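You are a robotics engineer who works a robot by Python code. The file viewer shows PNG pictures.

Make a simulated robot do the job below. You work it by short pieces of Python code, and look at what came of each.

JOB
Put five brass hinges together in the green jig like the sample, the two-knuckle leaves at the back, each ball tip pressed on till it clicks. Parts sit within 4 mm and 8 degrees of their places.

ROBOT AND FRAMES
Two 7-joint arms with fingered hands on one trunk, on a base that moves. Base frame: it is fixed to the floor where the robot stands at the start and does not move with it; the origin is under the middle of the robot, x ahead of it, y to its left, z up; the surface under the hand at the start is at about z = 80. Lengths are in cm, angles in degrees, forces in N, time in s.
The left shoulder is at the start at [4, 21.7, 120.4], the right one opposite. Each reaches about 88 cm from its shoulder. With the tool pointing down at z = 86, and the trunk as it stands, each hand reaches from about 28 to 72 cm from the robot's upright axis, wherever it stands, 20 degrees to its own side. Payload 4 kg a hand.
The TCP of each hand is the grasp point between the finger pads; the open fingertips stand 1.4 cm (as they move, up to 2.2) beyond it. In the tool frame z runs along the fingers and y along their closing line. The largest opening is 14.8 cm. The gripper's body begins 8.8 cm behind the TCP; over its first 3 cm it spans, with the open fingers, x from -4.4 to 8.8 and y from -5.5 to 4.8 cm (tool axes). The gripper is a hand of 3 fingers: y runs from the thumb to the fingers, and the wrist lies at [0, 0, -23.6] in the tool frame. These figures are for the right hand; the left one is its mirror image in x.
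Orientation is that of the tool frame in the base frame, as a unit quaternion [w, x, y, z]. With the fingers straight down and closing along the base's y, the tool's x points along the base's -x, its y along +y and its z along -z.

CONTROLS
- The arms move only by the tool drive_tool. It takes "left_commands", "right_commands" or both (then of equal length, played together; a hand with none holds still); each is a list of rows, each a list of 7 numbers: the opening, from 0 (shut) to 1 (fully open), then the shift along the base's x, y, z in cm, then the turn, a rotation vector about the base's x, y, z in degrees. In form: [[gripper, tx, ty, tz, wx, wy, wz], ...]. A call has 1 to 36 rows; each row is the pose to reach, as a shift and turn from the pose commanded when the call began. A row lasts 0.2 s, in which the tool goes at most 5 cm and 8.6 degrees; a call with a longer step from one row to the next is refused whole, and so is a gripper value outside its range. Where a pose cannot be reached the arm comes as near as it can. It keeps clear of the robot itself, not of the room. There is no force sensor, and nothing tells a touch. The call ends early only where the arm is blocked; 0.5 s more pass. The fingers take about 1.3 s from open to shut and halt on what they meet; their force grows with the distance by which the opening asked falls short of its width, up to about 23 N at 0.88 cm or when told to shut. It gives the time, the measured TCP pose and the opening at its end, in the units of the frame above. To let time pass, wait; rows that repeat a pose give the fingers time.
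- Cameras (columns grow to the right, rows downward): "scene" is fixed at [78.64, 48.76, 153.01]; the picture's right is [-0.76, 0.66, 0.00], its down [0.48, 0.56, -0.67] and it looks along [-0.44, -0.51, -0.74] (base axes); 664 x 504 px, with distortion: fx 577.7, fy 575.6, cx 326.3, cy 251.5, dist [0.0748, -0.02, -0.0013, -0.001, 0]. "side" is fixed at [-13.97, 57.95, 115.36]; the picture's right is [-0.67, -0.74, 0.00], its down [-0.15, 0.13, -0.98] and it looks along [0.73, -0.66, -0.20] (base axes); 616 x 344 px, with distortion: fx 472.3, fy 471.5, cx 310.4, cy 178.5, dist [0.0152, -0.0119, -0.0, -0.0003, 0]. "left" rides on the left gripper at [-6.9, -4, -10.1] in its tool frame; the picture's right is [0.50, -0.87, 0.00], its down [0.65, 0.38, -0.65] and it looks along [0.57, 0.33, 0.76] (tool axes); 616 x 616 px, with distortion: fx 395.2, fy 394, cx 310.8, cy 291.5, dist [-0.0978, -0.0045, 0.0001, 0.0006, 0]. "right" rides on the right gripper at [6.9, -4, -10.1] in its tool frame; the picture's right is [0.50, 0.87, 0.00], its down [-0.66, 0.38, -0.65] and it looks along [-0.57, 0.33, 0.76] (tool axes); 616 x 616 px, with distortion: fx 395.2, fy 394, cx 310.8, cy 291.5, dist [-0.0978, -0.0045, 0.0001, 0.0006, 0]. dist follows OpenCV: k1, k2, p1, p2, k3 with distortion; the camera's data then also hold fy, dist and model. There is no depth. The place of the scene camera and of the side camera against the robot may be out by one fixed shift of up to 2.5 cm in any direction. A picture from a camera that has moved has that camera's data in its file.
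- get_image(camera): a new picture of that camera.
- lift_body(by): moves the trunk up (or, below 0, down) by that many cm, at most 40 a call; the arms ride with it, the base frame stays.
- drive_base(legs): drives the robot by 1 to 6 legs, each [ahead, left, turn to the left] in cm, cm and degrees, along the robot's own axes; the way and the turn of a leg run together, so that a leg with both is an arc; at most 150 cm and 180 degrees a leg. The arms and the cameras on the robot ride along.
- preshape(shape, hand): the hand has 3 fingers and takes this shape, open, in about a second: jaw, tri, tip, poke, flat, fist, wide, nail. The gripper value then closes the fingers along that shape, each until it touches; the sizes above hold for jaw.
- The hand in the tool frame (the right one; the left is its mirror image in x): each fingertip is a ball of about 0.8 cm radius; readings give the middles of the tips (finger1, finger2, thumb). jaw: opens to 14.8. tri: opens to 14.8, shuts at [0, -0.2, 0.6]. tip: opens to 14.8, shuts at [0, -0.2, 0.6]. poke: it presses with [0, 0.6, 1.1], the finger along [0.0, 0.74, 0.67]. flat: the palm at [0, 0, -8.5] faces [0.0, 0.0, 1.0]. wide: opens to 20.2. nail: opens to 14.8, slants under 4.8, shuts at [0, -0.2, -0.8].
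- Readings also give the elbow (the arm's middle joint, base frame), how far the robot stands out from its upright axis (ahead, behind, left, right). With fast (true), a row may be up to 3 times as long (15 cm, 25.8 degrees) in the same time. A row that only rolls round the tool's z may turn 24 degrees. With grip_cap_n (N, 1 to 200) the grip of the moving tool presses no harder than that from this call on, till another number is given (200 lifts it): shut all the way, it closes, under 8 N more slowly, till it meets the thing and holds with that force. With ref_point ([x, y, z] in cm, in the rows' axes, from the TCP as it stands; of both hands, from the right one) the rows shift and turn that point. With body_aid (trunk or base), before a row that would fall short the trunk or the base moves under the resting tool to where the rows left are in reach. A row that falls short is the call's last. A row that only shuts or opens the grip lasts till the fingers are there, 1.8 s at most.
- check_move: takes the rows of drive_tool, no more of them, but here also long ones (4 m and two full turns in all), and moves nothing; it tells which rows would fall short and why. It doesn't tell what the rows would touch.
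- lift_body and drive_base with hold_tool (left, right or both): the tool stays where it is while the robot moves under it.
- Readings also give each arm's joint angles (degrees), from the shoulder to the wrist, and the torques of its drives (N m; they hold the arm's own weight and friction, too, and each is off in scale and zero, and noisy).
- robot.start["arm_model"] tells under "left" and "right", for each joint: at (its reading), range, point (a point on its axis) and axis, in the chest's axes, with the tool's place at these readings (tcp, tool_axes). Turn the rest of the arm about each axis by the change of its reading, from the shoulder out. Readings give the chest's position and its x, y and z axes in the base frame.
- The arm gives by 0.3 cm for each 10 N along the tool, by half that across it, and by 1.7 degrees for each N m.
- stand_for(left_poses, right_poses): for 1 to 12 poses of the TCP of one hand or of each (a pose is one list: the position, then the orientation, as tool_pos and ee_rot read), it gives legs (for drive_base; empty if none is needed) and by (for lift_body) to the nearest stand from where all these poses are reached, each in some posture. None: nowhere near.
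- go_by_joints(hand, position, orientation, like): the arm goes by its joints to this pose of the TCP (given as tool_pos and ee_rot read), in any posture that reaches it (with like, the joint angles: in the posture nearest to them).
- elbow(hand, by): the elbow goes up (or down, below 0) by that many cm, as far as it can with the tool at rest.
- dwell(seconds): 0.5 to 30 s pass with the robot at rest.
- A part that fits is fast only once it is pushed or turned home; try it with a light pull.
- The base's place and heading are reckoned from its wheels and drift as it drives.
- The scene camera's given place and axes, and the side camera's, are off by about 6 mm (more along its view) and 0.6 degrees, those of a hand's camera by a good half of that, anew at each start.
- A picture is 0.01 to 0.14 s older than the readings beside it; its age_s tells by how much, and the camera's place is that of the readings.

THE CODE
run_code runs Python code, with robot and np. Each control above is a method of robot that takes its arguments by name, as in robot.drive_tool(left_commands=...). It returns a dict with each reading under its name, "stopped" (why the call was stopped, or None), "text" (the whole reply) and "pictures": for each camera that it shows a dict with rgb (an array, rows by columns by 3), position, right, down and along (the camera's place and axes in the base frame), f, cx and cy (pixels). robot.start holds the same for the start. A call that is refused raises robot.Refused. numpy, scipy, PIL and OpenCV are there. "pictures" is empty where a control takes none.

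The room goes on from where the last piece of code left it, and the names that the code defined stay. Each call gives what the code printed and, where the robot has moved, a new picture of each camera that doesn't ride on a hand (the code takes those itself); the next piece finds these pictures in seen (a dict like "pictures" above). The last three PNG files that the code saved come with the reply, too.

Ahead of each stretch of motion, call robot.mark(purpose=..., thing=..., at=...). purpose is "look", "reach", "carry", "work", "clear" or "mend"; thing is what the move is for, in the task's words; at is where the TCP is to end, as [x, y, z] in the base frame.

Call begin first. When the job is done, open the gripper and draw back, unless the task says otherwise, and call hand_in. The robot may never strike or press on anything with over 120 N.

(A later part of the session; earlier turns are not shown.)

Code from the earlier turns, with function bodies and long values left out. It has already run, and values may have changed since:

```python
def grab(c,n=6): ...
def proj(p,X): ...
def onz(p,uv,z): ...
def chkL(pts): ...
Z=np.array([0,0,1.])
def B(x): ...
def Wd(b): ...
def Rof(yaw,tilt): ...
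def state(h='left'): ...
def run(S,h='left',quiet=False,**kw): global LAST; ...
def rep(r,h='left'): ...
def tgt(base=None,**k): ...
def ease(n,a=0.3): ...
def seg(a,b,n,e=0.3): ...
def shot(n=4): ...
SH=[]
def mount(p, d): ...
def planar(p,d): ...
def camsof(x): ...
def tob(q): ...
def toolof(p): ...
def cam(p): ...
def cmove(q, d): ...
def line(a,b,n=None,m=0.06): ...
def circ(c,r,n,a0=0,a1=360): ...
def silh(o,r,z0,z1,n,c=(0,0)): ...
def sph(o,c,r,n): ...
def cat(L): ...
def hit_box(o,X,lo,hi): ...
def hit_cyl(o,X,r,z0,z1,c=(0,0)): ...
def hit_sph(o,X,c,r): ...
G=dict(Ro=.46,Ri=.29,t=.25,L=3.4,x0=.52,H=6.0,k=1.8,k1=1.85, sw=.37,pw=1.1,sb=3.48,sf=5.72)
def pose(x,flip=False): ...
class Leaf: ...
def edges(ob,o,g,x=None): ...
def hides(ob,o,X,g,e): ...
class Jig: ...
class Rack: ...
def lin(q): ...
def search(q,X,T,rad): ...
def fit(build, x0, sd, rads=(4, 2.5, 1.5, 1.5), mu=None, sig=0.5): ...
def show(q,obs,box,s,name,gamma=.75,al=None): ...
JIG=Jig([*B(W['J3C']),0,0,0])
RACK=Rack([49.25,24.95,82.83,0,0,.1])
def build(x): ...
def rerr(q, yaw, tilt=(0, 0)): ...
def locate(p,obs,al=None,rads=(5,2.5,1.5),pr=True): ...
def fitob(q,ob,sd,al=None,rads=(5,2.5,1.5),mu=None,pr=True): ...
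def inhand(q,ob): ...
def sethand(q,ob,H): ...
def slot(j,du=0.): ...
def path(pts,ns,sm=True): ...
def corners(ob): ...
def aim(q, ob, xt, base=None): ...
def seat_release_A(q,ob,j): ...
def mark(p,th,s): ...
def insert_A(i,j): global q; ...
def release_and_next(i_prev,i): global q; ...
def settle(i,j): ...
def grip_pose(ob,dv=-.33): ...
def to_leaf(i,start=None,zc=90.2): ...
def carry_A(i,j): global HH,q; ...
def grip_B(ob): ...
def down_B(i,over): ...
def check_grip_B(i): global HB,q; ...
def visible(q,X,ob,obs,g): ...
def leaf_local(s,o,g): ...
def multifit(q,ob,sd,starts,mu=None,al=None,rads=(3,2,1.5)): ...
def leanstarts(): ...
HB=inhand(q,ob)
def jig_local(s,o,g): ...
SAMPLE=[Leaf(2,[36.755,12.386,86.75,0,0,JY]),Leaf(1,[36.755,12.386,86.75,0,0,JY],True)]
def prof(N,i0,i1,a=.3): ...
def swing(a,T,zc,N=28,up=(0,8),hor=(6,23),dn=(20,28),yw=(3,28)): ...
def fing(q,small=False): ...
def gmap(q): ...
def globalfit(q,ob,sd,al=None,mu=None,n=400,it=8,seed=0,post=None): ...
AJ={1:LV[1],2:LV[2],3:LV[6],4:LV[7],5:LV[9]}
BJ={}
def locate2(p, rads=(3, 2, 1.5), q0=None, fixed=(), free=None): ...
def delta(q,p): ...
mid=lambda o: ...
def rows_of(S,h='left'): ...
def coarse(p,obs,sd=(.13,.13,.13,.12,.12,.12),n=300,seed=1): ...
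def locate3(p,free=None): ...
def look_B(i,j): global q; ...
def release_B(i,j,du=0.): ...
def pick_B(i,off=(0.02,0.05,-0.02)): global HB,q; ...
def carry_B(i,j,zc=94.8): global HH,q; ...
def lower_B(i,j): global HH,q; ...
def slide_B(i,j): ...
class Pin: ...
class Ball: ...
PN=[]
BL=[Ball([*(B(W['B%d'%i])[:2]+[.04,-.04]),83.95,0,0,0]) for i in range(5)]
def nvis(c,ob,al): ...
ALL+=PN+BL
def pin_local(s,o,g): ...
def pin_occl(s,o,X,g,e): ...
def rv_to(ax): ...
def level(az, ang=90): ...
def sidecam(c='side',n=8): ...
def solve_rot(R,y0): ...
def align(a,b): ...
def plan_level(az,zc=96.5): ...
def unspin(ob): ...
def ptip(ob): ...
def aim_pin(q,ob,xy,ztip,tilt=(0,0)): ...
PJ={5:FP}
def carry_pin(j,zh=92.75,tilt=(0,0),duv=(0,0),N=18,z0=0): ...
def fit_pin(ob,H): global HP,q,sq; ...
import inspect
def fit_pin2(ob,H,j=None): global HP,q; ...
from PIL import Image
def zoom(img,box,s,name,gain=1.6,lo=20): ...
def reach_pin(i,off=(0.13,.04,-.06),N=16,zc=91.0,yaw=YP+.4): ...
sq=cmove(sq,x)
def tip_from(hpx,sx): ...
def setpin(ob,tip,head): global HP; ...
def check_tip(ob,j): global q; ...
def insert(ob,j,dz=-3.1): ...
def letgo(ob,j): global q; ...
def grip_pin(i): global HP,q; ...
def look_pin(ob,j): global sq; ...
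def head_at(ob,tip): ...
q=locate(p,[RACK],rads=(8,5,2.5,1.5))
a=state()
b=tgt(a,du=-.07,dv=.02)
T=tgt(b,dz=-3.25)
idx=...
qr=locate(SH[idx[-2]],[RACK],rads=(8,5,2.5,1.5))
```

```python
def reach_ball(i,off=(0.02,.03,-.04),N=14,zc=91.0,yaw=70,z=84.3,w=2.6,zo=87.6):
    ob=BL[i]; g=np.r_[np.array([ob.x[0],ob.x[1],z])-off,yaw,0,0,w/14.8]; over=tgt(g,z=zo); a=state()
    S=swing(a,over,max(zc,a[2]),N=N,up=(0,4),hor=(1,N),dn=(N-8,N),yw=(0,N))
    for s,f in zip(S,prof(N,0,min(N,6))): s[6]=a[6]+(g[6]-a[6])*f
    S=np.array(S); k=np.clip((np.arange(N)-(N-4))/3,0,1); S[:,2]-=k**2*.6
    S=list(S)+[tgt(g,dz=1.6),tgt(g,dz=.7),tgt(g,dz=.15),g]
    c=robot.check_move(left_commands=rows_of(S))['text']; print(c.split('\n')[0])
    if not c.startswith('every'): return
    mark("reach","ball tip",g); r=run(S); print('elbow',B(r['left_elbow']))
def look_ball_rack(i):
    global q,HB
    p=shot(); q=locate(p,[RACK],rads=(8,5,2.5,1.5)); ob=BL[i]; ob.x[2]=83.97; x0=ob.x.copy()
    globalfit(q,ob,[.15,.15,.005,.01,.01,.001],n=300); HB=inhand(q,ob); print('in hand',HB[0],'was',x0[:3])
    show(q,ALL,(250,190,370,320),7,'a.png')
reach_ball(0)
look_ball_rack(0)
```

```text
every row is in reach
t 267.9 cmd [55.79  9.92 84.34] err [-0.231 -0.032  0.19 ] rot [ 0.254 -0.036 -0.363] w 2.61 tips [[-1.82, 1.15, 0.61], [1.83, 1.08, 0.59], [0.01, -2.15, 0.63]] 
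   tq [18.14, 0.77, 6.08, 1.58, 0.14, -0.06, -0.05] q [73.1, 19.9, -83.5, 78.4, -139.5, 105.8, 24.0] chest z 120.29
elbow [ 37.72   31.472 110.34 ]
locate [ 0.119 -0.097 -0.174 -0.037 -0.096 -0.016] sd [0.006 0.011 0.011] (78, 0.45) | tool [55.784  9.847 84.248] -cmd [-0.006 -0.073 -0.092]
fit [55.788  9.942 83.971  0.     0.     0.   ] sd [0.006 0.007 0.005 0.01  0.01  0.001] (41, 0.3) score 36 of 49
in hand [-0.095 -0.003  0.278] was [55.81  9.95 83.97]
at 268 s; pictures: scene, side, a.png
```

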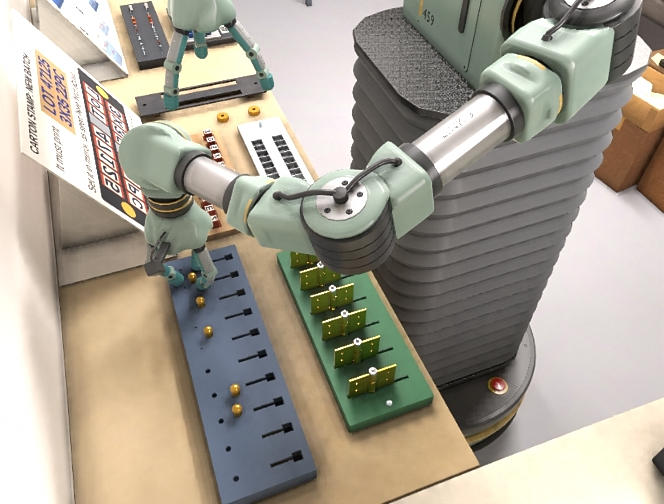

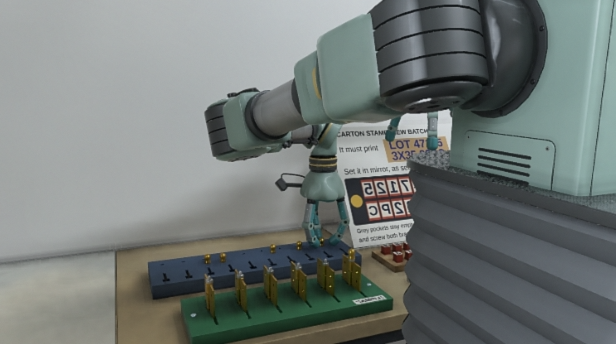

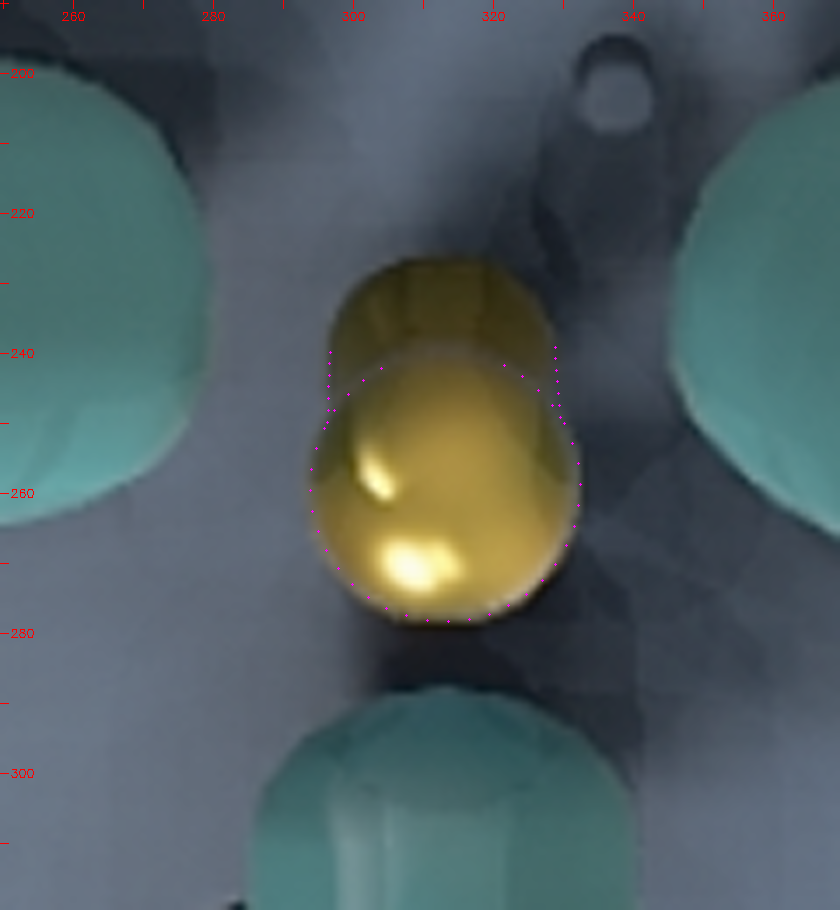

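```python
def circ(c,r,n=48,R=None):
    a=np.linspace(0,2*np.pi,n,endpoint=False); P=np.c_[r*np.cos(a),r*np.sin(a),0*a]
    return c+(P if R is None else R.apply(P))
print('base near edge y',proj(q,circ(BL[0].x[:3]-[0,0,G['bh']],G['bn']))[:,1].min())
q_open=q; x_open=BL[0].x.copy()
run([tgt(g=0)]*3,grip_cap_n=12)
look_ball_rack(0)
print('base near edge y',proj(q,circ(BL[0].x[:3]-[0,0,G['bh']],G['bn']))[:,1].min())
```

```text
base near edge y 225.90075134422725
t 269.5 cmd [55.79  9.92 84.34] err [-0.231 -0.032  0.19 ] rot [ 0.254 -0.036 -0.269] w 0.88 tips [[-1.04, 0.59, 0.57], [1.1, 0.58, 0.51], [-0.01, -1.11, 0.43]] 
   tq [18.31, -0.08, 5.74, 1.74, 0.18, -0.08, -0.03] q [73.1, 19.9, -83.5, 78.4, -139.5, 105.8, 24.0] chest z 120.29
locate [ 0.139  0.001 -0.112 -0.125 -0.165  0.085] sd [0.006 0.01  0.012] (79, 0.49) | tool [55.805  9.944 84.31 ] -cmd [ 0.014  0.024 -0.03 ]
Traceback (most recent call last):
  File "code114", line 7, in <module>
    look_ball_rack(0)
    ~~~~~~~~~~~~~~^^^
  File "code113", line 13, in look_ball_rack
    globalfit(q,ob,[.15,.15,.005,.01,.01,.001],n=300); HB=inhand(q,ob); print('in hand',HB[0],'was',x0[:3])
    ~~~~~~~~~^^^^^^^^^^^^^^^^^^^^^^^^^^^^^^^^^^^^^^^^
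  File "code34", line 19, in globalfit
    t,R=pose(ob.x,ob.flip); X,T=edges(ob,q['position'],G); m=visible(q,X,ob,al,G); Xl=R.inv().apply(X[m]-t); a=proj(q,X[m]); tt=proj(q,X[m]+.01*T[m])-a; tt/=np.linalg.norm(tt,axis=1)[:,None]; nx,ny=-tt[:,1],tt[:,0]
                                ~~~~~^^^^^^^^^^^^^^^^^^^^
  File "code51", line 19, in local
    return cat([sph(o,[0,0,0],g['br'],40),circ([0,0,-g['bh']],g['bn'],16,a-85,a+85)]+silh(o,g['bn'],-g['bh']-.05,-.3,8))
                                          ~~~~^^^^^^^^^^^^^^^^^^^^^^^^^^^^^^^^^^^^^
TypeError: circ() takes from 2 to 4 positional arguments but 5 were given
at 270 s; pictures: scene, side
```

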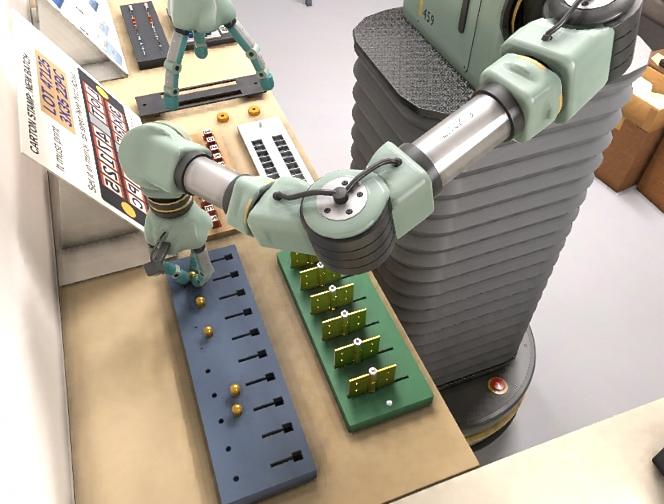

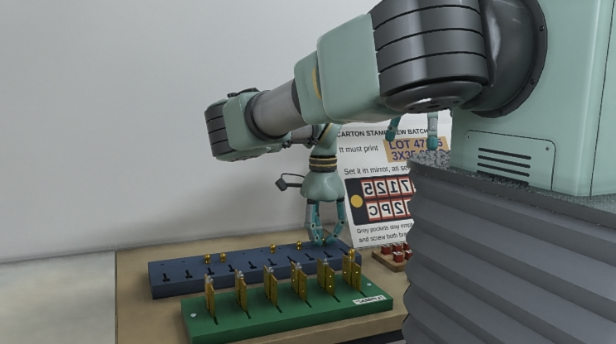

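```python
ring=circ
import linecache
def circ(c,r,n,a0=0,a1=360):
    a=np.radians(a0+(np.arange(n)+.5)/n*(a1-a0)); return np.array(c,float)+r*np.c_[np.cos(a),np.sin(a),0*a],np.c_[-np.sin(a),np.cos(a),0*a]
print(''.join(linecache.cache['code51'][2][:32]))
look_ball_rack(0)
print('base near edge y',proj(q,ring(BL[0].x[:3]-[0,0,G['bh']],G['bn']))[:,1].min())
```

```text
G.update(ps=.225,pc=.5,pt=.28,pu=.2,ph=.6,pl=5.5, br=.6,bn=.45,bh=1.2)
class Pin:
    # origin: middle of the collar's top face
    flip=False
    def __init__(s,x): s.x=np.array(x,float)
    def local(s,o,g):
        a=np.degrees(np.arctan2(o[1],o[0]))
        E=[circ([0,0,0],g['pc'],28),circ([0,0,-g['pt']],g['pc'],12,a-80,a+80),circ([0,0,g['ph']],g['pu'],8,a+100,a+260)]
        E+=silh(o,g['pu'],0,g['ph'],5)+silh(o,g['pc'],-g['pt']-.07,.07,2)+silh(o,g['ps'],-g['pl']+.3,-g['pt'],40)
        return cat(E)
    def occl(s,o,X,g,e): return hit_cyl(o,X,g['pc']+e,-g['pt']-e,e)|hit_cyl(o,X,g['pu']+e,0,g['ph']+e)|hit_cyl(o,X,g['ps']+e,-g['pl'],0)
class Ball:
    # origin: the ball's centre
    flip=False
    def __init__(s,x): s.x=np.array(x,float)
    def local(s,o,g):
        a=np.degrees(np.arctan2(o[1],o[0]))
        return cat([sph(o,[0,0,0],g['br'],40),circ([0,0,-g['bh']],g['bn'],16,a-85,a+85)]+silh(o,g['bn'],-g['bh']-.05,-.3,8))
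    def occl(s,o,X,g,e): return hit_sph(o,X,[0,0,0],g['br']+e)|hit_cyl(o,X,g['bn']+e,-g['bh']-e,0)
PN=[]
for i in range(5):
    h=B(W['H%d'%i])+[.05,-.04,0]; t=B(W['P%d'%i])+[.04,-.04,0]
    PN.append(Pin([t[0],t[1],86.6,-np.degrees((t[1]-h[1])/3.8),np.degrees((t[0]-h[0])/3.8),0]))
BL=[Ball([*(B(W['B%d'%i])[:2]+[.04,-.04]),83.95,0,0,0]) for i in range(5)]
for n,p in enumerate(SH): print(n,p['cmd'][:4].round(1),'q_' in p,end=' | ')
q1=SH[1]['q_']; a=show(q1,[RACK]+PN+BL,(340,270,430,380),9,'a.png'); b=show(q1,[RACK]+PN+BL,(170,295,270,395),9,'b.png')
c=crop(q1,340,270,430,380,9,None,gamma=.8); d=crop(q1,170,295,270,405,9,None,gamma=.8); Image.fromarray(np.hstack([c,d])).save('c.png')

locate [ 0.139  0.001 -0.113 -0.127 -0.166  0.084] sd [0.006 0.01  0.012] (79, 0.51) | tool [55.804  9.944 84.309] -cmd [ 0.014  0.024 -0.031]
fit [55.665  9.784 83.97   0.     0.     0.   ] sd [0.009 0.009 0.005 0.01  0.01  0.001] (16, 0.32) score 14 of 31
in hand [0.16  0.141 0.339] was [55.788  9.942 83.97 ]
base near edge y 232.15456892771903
at 270 s; pictures: a.png
```

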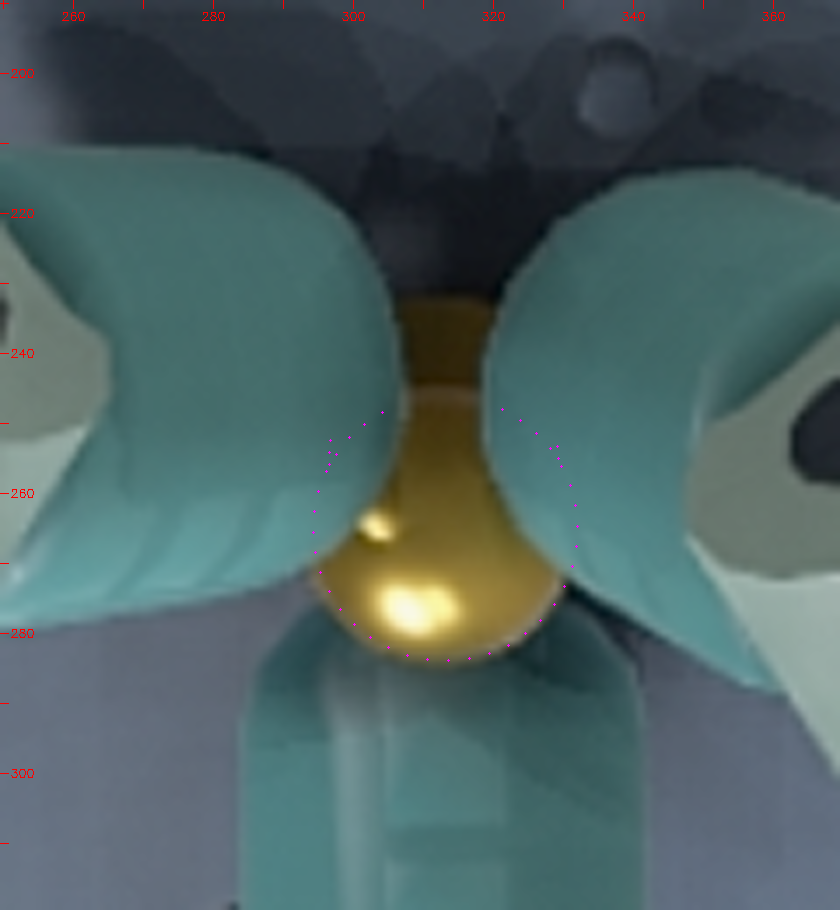

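```python
HB=(np.array([.1,.11,.27]),HB[1])
def carry_ball(j,zh=90.0,duv=(0.1,.06),N=16,yaw=70):
    a=state(); A=PJ[j]
    T=np.r_[A.x[0]+duv[0],A.x[1]+duv[1],zh,yaw,0,0,0]
    S=a+(T-a)*prof(N,2,N-1,.4)[:,None]; zc=zh+1.2
    S[:,2]=a[2]+(zc-a[2])*prof(N,0,N-7,.35)+(zh-zc)*prof(N,N-5,N,.4)
    mark("carry","ball tip",tgt(T,z=88.5)); run(list(S)+[T])
def resq():
    global sq
    sq=sidecam(n=16); stand=list(AJ.values())+list(BJ.values())
    x,e,st=fit(lambda x:[(cc,o,o.x,G,ALL) for cc in [cmove(sq,x)] for o in stand+[JIG]],np.zeros(6),[.1]*3+[.03]*3,rads=(1.5,1.25)); sq=cmove(sq,x)
def look_ball(i,j):
    global q
    ob=BL[i]; p=shot(); q=cam(p); sethand(q,ob,HB); q=locate3(p); sethand(q,ob,HB); unspin(ob); print('ball expected',ob.x)
    pn=PJ[j]; pn.x[2]=87.13; globalfit(q,pn,[.08,.08,.005,.7,.7,.001],n=200); print('knuckle',AJ[j].x[:3])
    show(q,ALL,(270,190,355,300),9,'a.png'); resq()
    u,v=proj(sq,pn.x[:3])[0].round().astype(int); zoom(sq['rgb'],(u-20,v-28,u+20,v+10),20,'b.png')
    t,R=pose(ob.x); bs=t-R.apply(Z)*G['bh']; print('side px base',proj(sq,bs),'stub top',proj(sq,pn.x[:3]+[0,0,.6]))
    im=sq['rgb'].astype(float); k=im[...,0]-im[...,2]; a,b=proj(sq,bs)[0].round().astype(int); print('cols from',a-7)
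    for y in range(b-6,b+4): print(y,k[y,a-7:a+8].round().astype(int))
carry_ball(1)
look_ball(0,1)
```

```text
t 273.2 cmd [36.881 17.474 90.   ] err [-0.22   0.027  0.08 ] rot [-0.123  0.225 -0.204] w 0.88 tips [[-1.04, 0.59, 0.57], [1.1, 0.58, 0.51], [-0.01, -1.11, 0.43]] 
   tq [12.67, 2.38, 5.29, 1.14, 0.08, -0.17, -0.07] q [71.5, 43.5, -81.0, 130.3, -142.0, 117.3, 45.4] chest z 120.4
locate [ 0.051 -0.139  0.007 -0.096  0.024  0.026] (351, 0.3) | tool [36.899 17.603 89.998] -cmd [ 0.017  0.128 -0.002]
   leaf 2 slot 1 [ 0.042  0.052 86.762  0.624 -0.023  0.056]
   leaf 2 slot 2 [ 0.014  0.048 86.76  -0.517  0.    -0.098]
ball expected [36.788 17.501 89.729 -0.289  0.48   0.   ]
fit [36.744 17.426 87.13  -0.022  0.033  0.   ] sd [0.01  0.009 0.005 0.658 0.688 0.001] (18, 0.38) score 13 of 17
knuckle [36.779 17.438 86.762]
side px base [[324.859 253.908]] stub top [[325.247 258.488]]
cols from 318
248 [-15 -21 -26 -28 -29 -24 -13   3  13   6 -11 -22 -25 -26 -28]
249 [-20 -23 -27 -28 -28 -25 -17  -1   9   5 -10 -21 -24 -27 -28]
250 [-24 -26 -27 -28 -28 -25 -15  -1  11   7  -7 -19 -25 -26 -28]
251 [-26 -27 -27 -27 -26 -23 -13   3  15  11  -5 -18 -24 -26 -27]
252 [-26 -26 -26 -26 -25 -20  -8   9  19  15  -2 -17 -23 -25 -26]
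253 [-25 -26 -25 -25 -23 -17  -4  12  22  17   1 -14 -22 -24 -26]
254 [-25 -25 -25 -25 -23 -18  -7   6  14  11  -2 -14 -21 -23 -25]
255 [-23 -24 -24 -26 -26 -22 -15  -8  -2  -1  -6 -13 -18 -21 -24]
256 [-17 -20 -24 -27 -28 -27 -24 -20 -17 -14 -14 -16 -18 -20 -24]
257 [ -2  -7 -17 -24 -27 -28 -26 -24 -23 -22 -21 -22 -23 -24 -26]
at 273 s; pictures: scene, side, a.png, b.png
```

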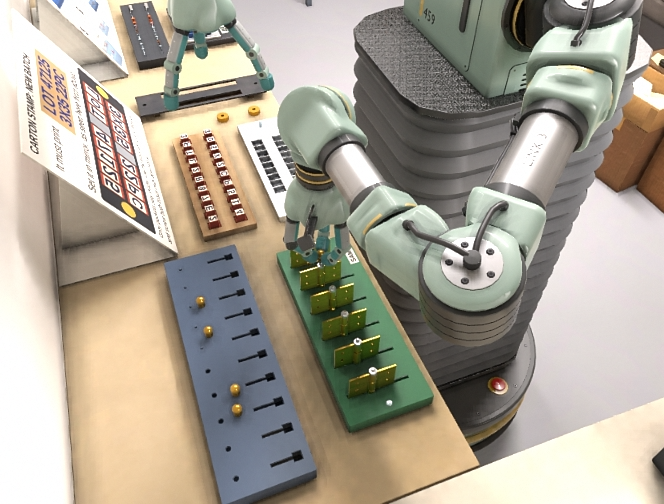

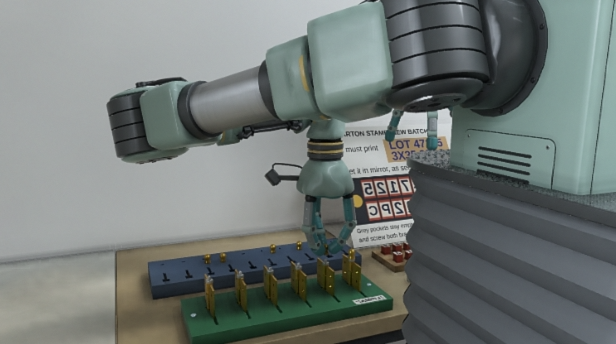

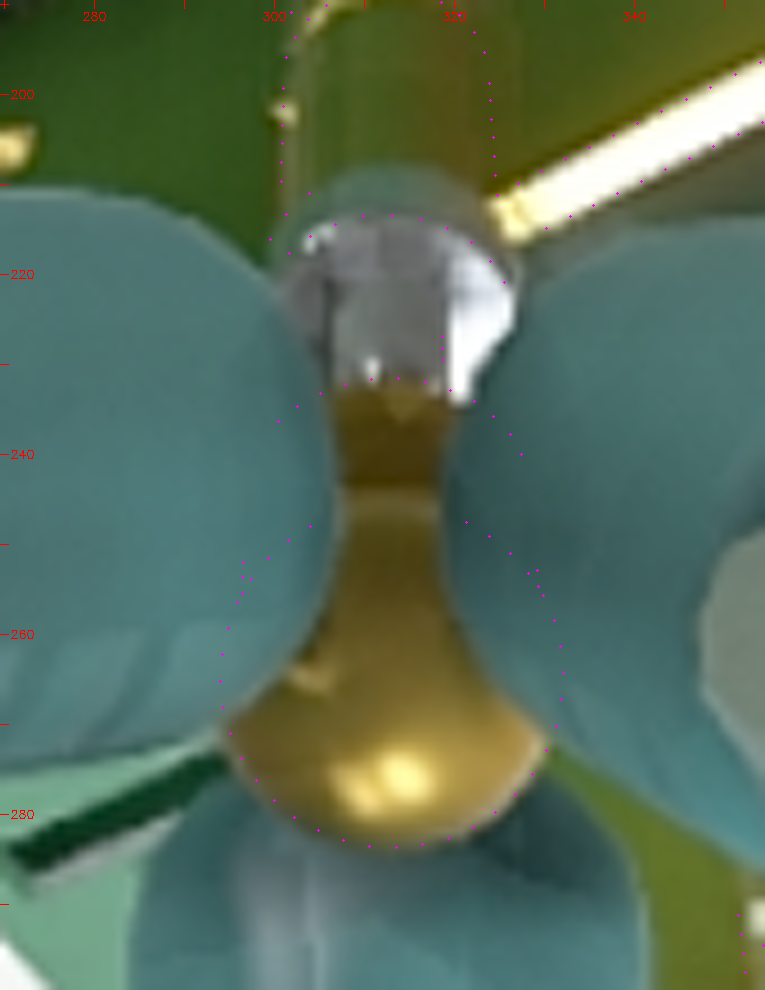

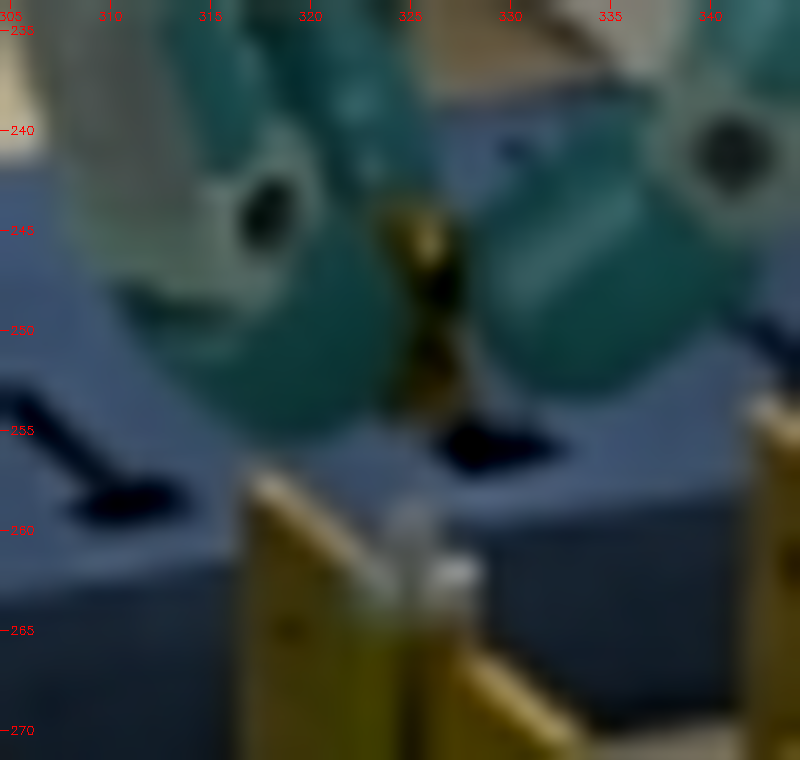

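```python
a=state(); T=tgt(a,du=-.06,dv=-.10,dz=-.72); mark("carry","ball tip",tgt(T,z=88.5))
run([tgt(T,dz=.4),tgt(T,dz=.1),T])
look_ball(0,1)
```

```text
t 274.0 cmd [36.821 17.374 89.28 ] err [-0.158  0.181  0.19 ] rot [-0.123  0.225 -0.204] w 0.88 tips [[-1.04, 0.59, 0.57], [1.1, 0.58, 0.51], [-0.01, -1.11, 0.43]] 
   tq [12.66, 2.3, 5.19, 1.16, 0.08, -0.15, -0.05] q [70.8, 43.3, -81.5, 130.1, -142.7, 116.8, 45.6] chest z 120.4
locate [ 0.206 -0.029 -0.06  -0.094 -0.037  0.016] (349, 0.33) | tool [36.825 17.518 89.366] -cmd [0.003 0.143 0.086]
   leaf 2 slot 1 [ 0.045  0.039 86.759  2.05  -0.041  0.07 ]
   leaf 2 slot 2 [ 0.019  0.031 86.759 -0.327 -0.031  0.128]
ball expected [36.714 17.416 89.097 -0.265  0.53   0.   ]
fit [36.736 17.392 87.13   0.055  0.052  0.   ] sd [0.019 0.015 0.005 0.698 0.699 0.001] (6, 0.26) score 7 of 10
knuckle [36.781 17.425 86.759]
side px base [[325.449 257.492]] stub top [[325.457 258.494]]
cols from 318
251 [-11 -16 -22 -26 -26 -21 -11   5  18  17   2 -15 -24 -26 -26]
252 [-15 -20 -24 -27 -27 -24 -17  -5   9  11  -1 -16 -23 -26 -27]
253 [-21 -23 -27 -27 -27 -24 -20  -7   7  11   1 -12 -22 -26 -27]
254 [-24 -26 -28 -27 -27 -24 -20  -8   8  14   5  -9 -19 -25 -28]
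255 [-26 -26 -27 -26 -26 -24 -17  -5  10  17  10  -4 -17 -23 -26]
256 [-26 -26 -26 -26 -25 -23 -13   1  15  20  11  -3 -15 -22 -25]
257 [-24 -24 -24 -25 -23 -18  -7   8  18  17   5  -9 -19 -25 -27]
258 [-18 -18 -18 -19 -20 -15  -4   8  12   4  -8 -18 -24 -27 -28]
259 [ -6  -4  -4  -6 -11 -12  -5   3   2  -8 -17 -24 -25 -26 -25]
260 [  9  13  15  11   2  -5  -3  -1  -2  -9 -16 -20 -21 -21 -20]
at 274 s; pictures: scene, side, a.png, b.png
```

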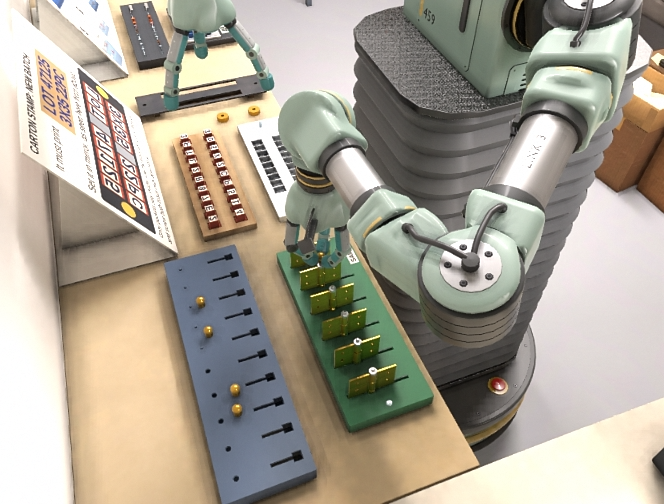

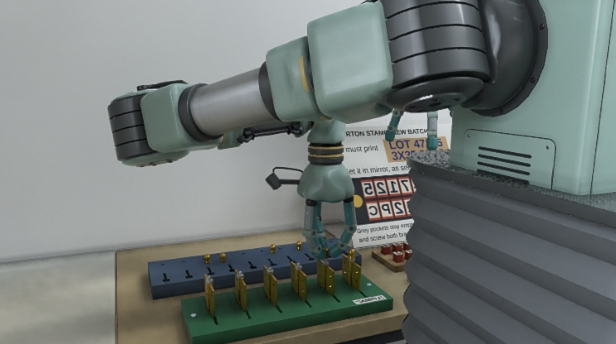

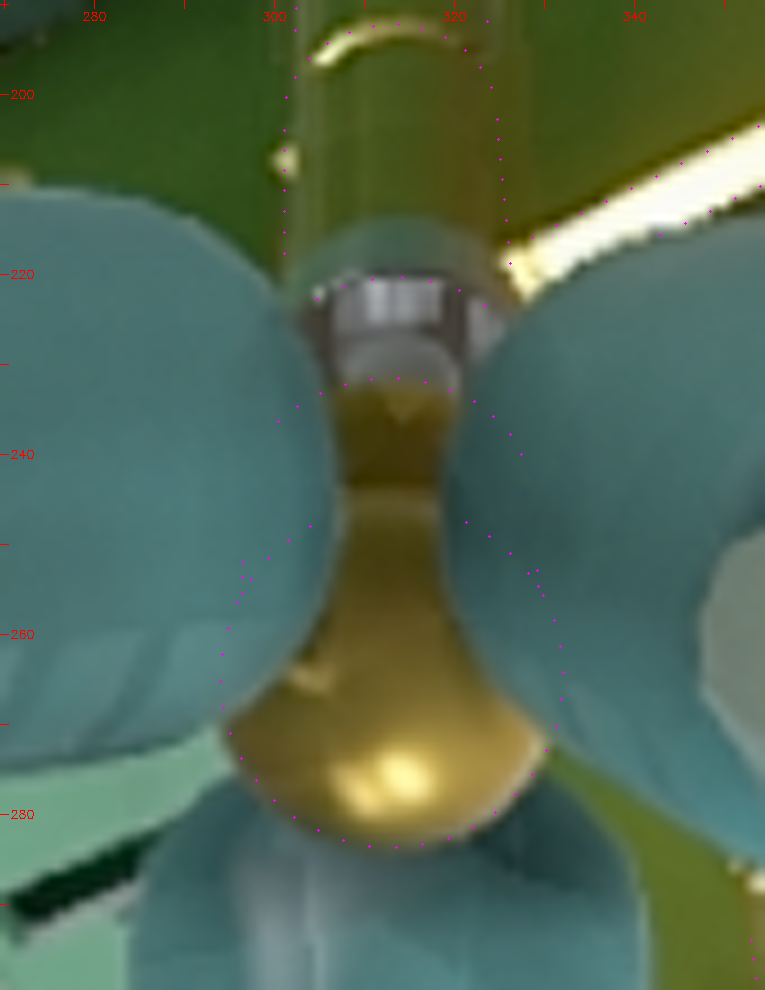

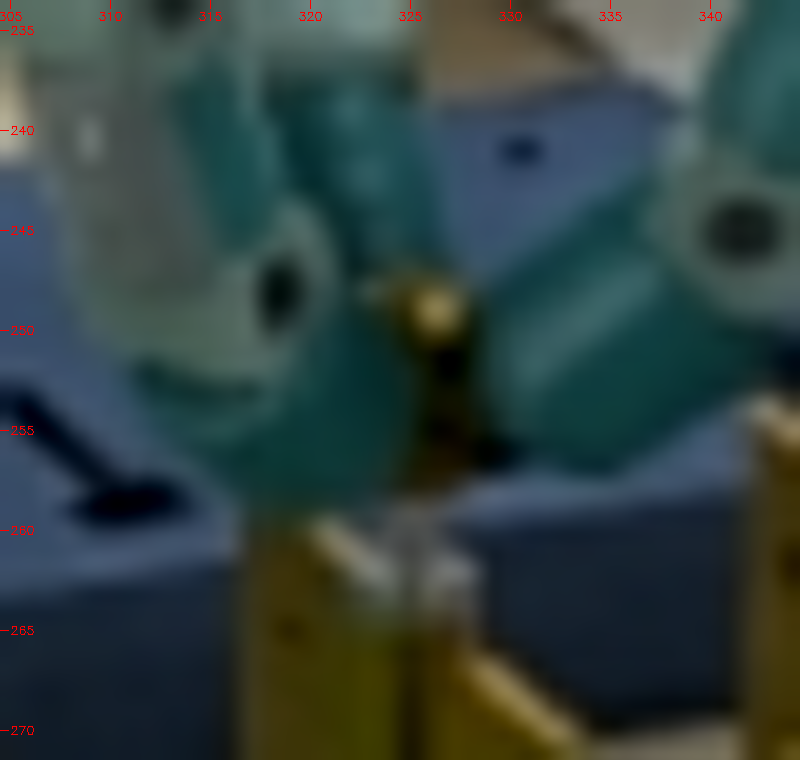

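```python
def peek(i,j,name='a.png'):
    global q
    ob=BL[i]; p=shot(); q=cam(p); sethand(q,ob,HB); q=locate3(p); sethand(q,ob,HB); unspin(ob); print('ball if no slip',ob.x[:3])
    show(q,ALL,(270,190,355,300),9,name)
    sp=grab('side',16); u,v=proj(sq,PJ[j].x[:3])[0].round().astype(int); zoom(sp['rgb'],(u-20,v-28,u+35,v+15),16,'b.png')
a=state(); T=tgt(a,dz=-.85); mark("work","ball tip",tgt(T,dz=-.4))
run([a+(T-a)*f for f in (.3,.65,1)])
peek(0,1)
```

```text
t 275.3 cmd [36.821 17.374 88.43 ] err [-0.253  0.093  0.23 ] rot [-0.123  0.225 -0.204] w 0.89 tips [[-1.01, 0.54, 0.58], [1.1, 0.58, 0.51], [-0.01, -1.11, 0.43]] 
   tq [11.65, 2.04, 4.53, 1.58, 0.2, -0.06, 0.01] q [69.8, 43.3, -82.0, 129.6, -143.7, 115.9, 45.7] chest z 120.4
locate [ 0.04   0.046  0.035 -0.086  0.022  0.056] (312, 0.38) | tool [36.84  17.498 88.491] -cmd [0.019 0.124 0.061]
   leaf 2 slot 1 [ 0.032  0.056 86.758  1.746 -0.076 -0.257]
   leaf 2 slot 2 [ 0.017  0.037 86.759 -0.369  0.021 -0.056]
ball if no slip [36.73  17.397 88.222]
at 275 s; pictures: scene, side, a.png, b.png
```

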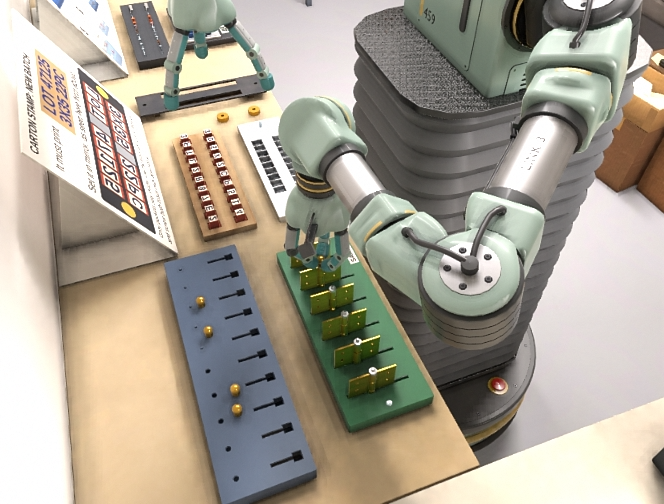

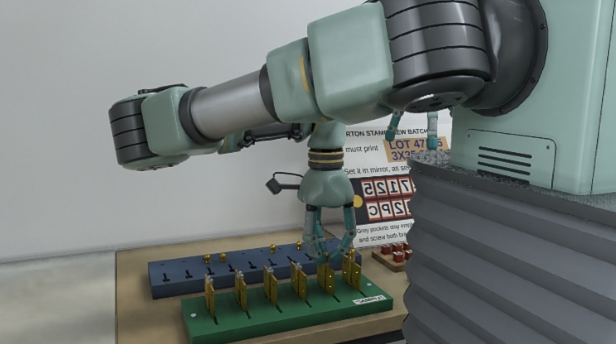

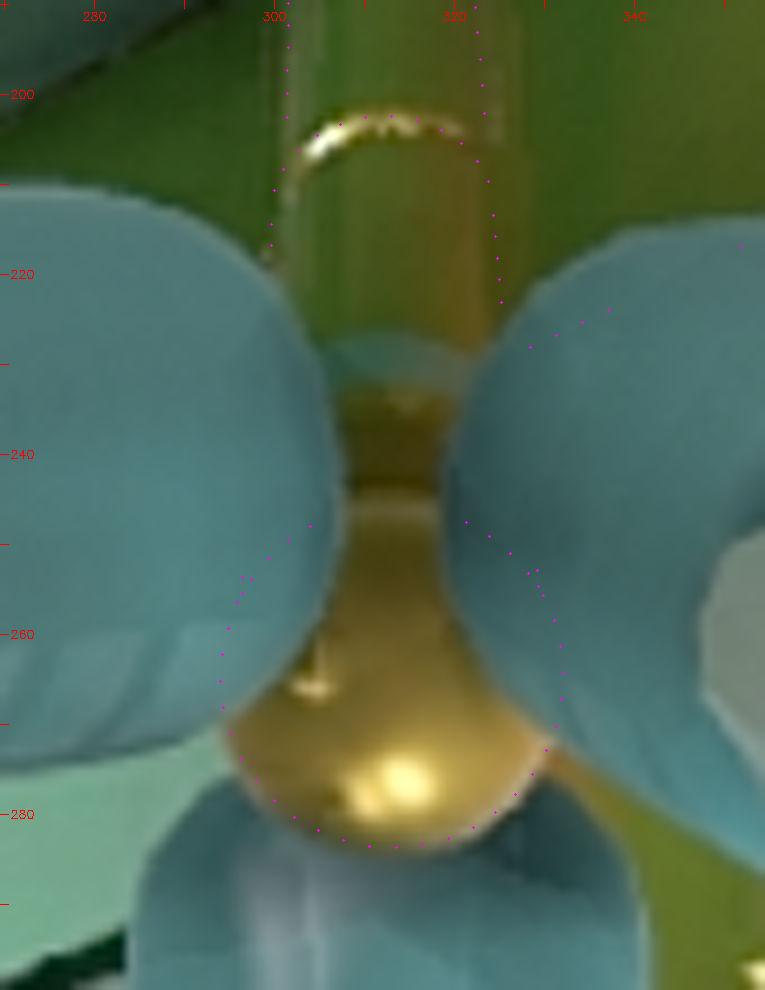

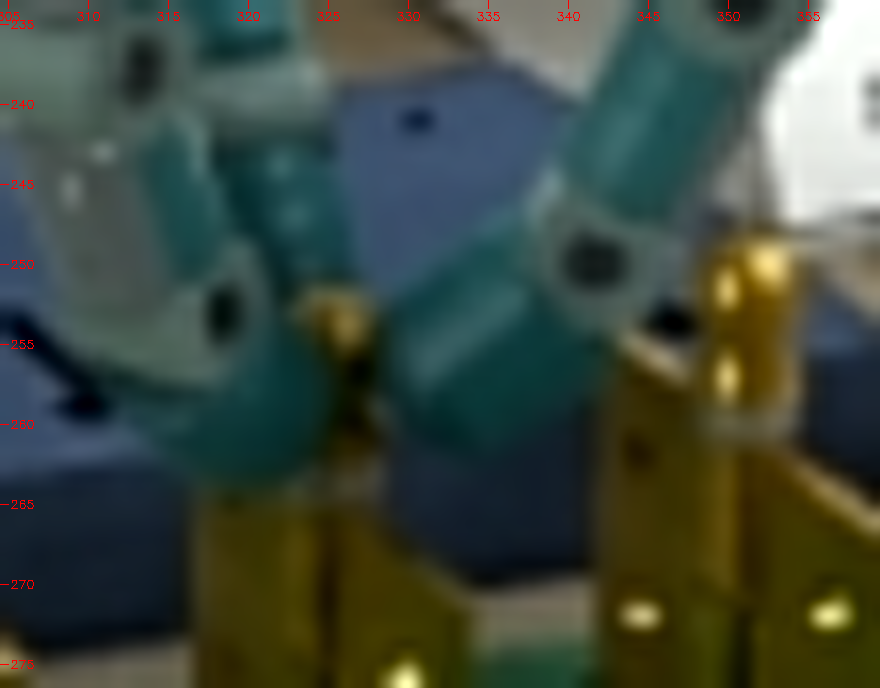

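```python
seat=state(); T=tgt(seat,dz=-.6)
run([seat+(T-seat)*f for f in (.35,.7,1,1)])
peek(0,1)
```

```text
t 276.2 cmd [36.821 17.374 87.83 ] err [-0.165  0.115  0.63 ] rot [-0.348  0.101 -0.204] w 0.91 tips [[-1.01, 0.54, 0.58], [1.1, 0.58, 0.51], [-0.01, -1.11, 0.43]] 
   tq [8.57, 2.28, 2.21, -0.05, 0.02, -0.36, -0.09] q [69.6, 43.3, -82.1, 129.5, -143.9, 115.6, 45.6] chest z 120.43
locate [ 0.202 -0.057  0.023 -0.15  -0.076 -0.034] (323, 0.31) | tool [36.848 17.449 88.383] -cmd [0.027 0.075 0.553]
   leaf 2 slot 1 [ 0.039  0.033 86.758  2.004 -0.036 -0.503]
   leaf 2 slot 2 [ 0.01   0.046 86.759 -0.541  0.048 -0.105]
ball if no slip [36.738 17.347 88.113]
at 276 s; pictures: scene, side, a.png, b.png
```

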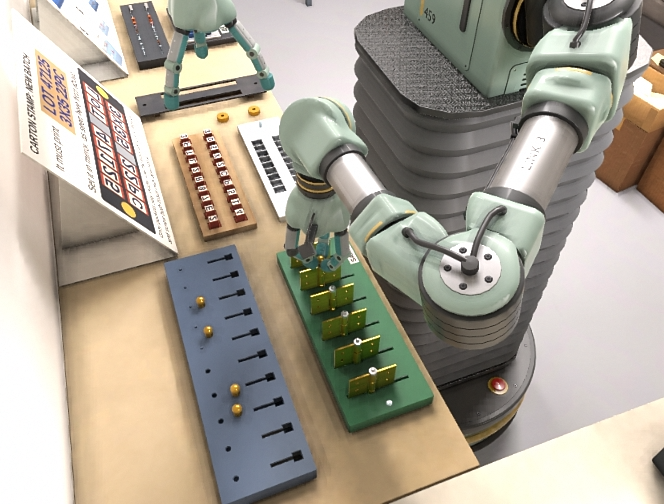

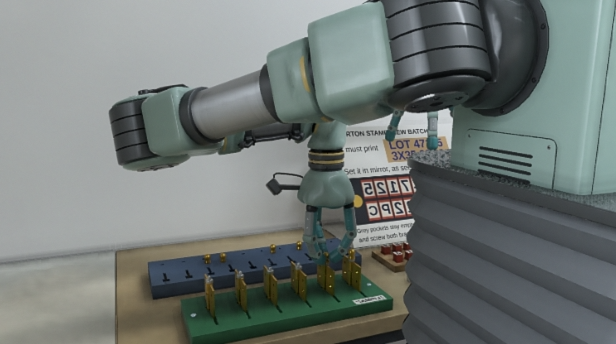

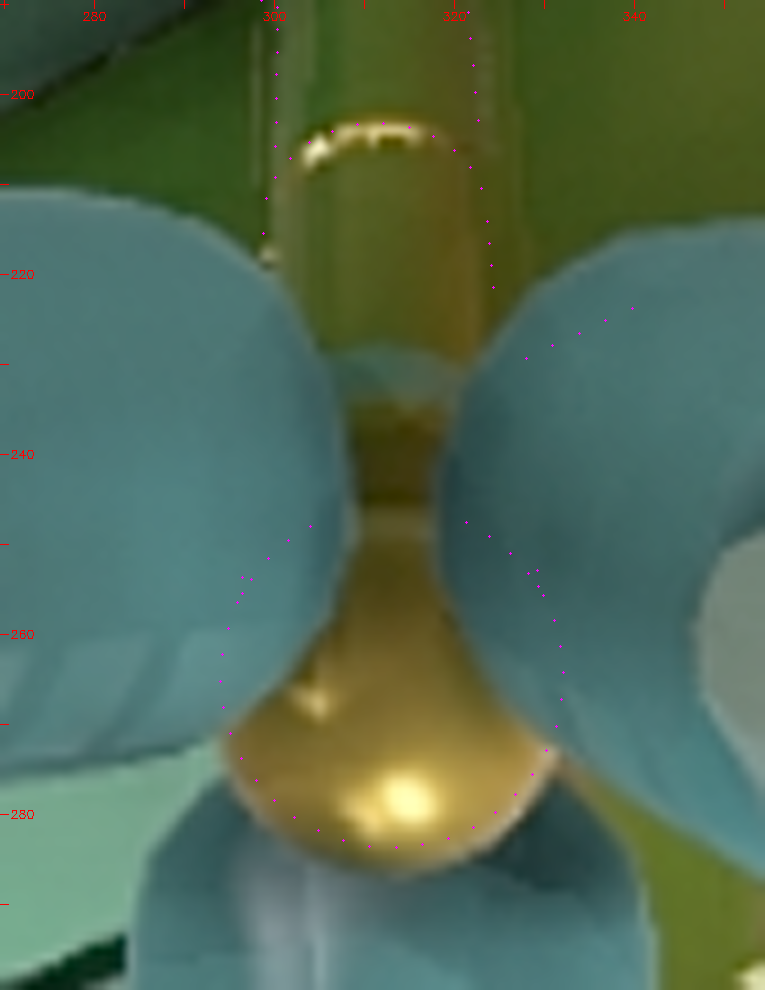

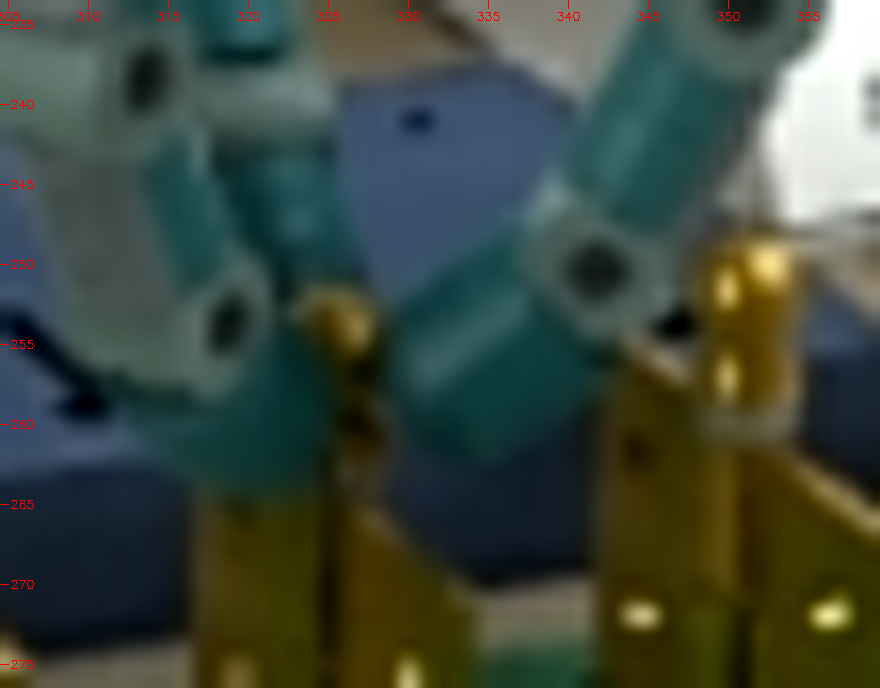

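```python
a=state(); T=tgt(seat,dz=-1.05)
run([a,a+(T-a)*.5,T,T],grip_cap_n=22)
peek(0,1)
```

```text
t 277.2 cmd [36.821 17.374 87.38 ] err [-0.009 -0.019  1.07 ] rot [-0.319 -0.058 -0.363] w 1.02 tips [[-0.85, 0.51, 0.52], [1.08, 0.58, 0.45], [0.0, -0.99, 0.42]] 
   tq [6.47, 1.61, 0.48, -0.59, -0.01, -0.38, -0.07] q [69.4, 43.2, -82.1, 129.3, -144.2, 115.3, 45.7] chest z 120.32
locate [ 0.029 -0.036 -0.038 -0.144 -0.047  0.05 ] (308, 0.36) | tool [36.882 17.411 88.232] -cmd [0.061 0.037 0.852]
   leaf 2 slot 1 [ 0.039  0.005 86.76   2.616 -0.003 -0.345]
   leaf 2 slot 2 [ 0.004  0.046 86.759 -0.518  0.044 -0.056]
ball if no slip [36.773 17.309 87.963]
at 277 s; pictures: scene, side, a.png, b.png
```

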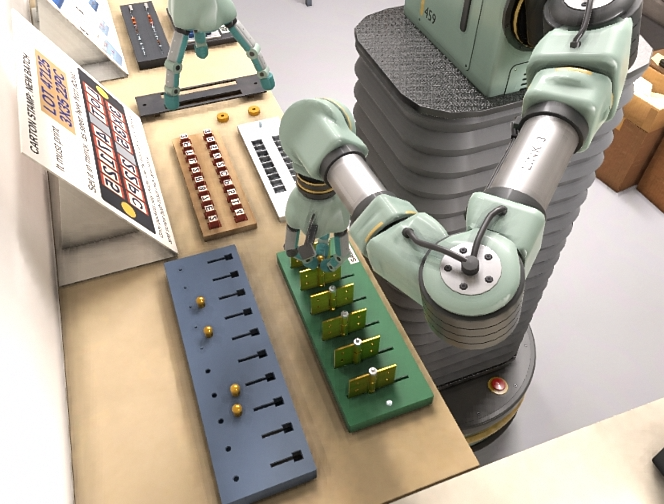

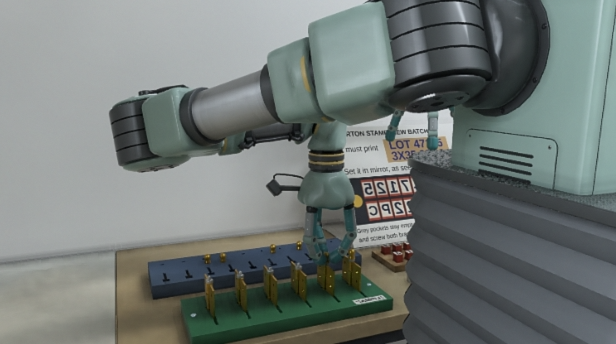

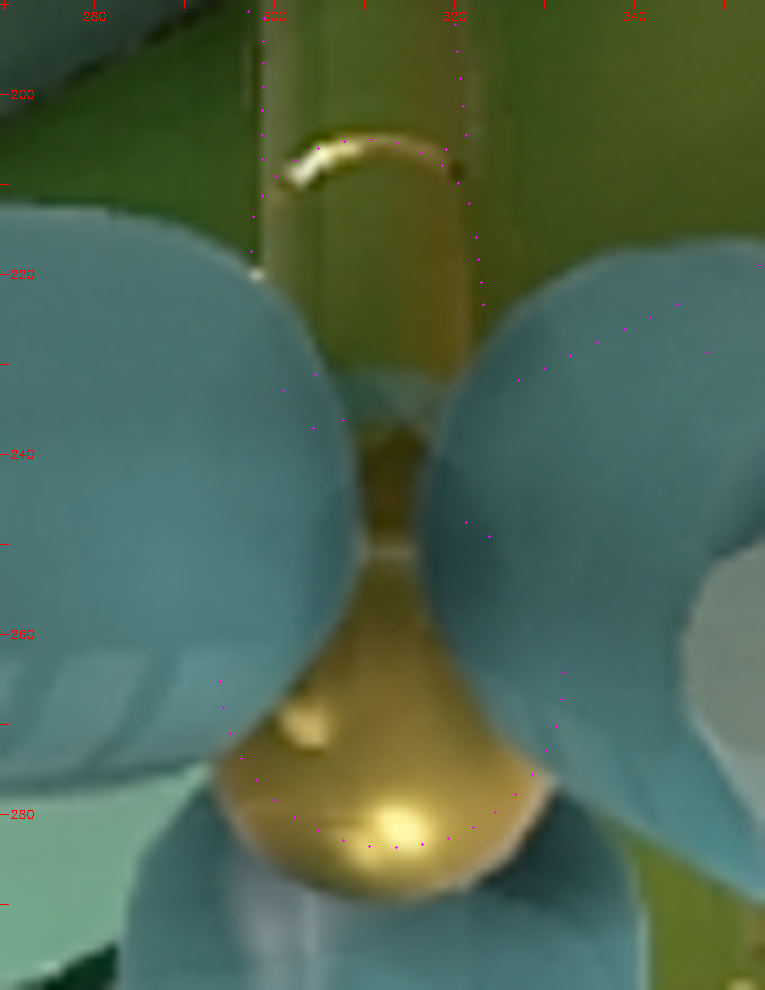

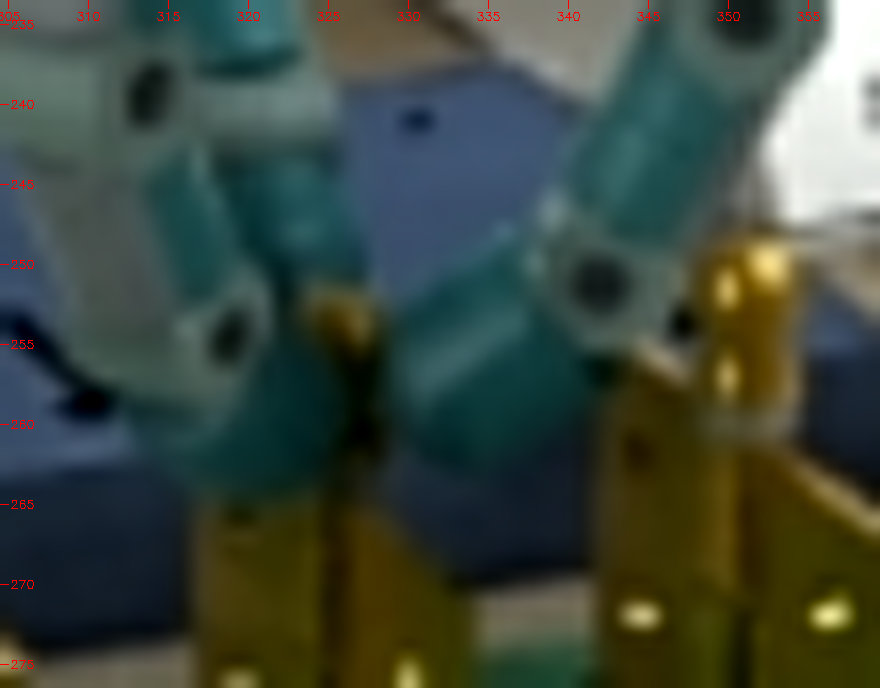

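```python
a=state(); T=tgt(seat,dz=.35); mark("work","ball tip",T)
run([tgt(seat,dz=-.5),tgt(seat,dz=0),T],grip_cap_n=10)
peek(0,1)
```

```text
t 278.4 cmd [36.821 17.374 88.78 ] err [-0.118  0.015  0.12 ] rot [-0.152  0.384 -0.269] w 0.84 tips [[-0.99, 0.61, 0.58], [1.11, 0.7, 0.47], [0.0, -1.14, 0.61]] 
   tq [13.51, 2.46, 5.41, 1.38, 0.27, -0.04, -0.07] q [70.2, 43.2, -81.9, 129.8, -143.3, 116.2, 45.7] chest z 120.36
locate [-0.077  0.    -0.079 -0.099  0.008 -0.016] (323, 0.33) | tool [36.837 17.446 88.747] -cmd [ 0.016  0.072 -0.033]
   leaf 2 slot 1 [ 0.017  0.049 86.758  1.793 -0.043 -0.133]
   leaf 2 slot 2 [ 0.006  0.042 86.759 -0.443  0.021 -0.103]
ball if no slip [36.727 17.345 88.478]
at 278 s; pictures: scene, side, a.png, b.png
```

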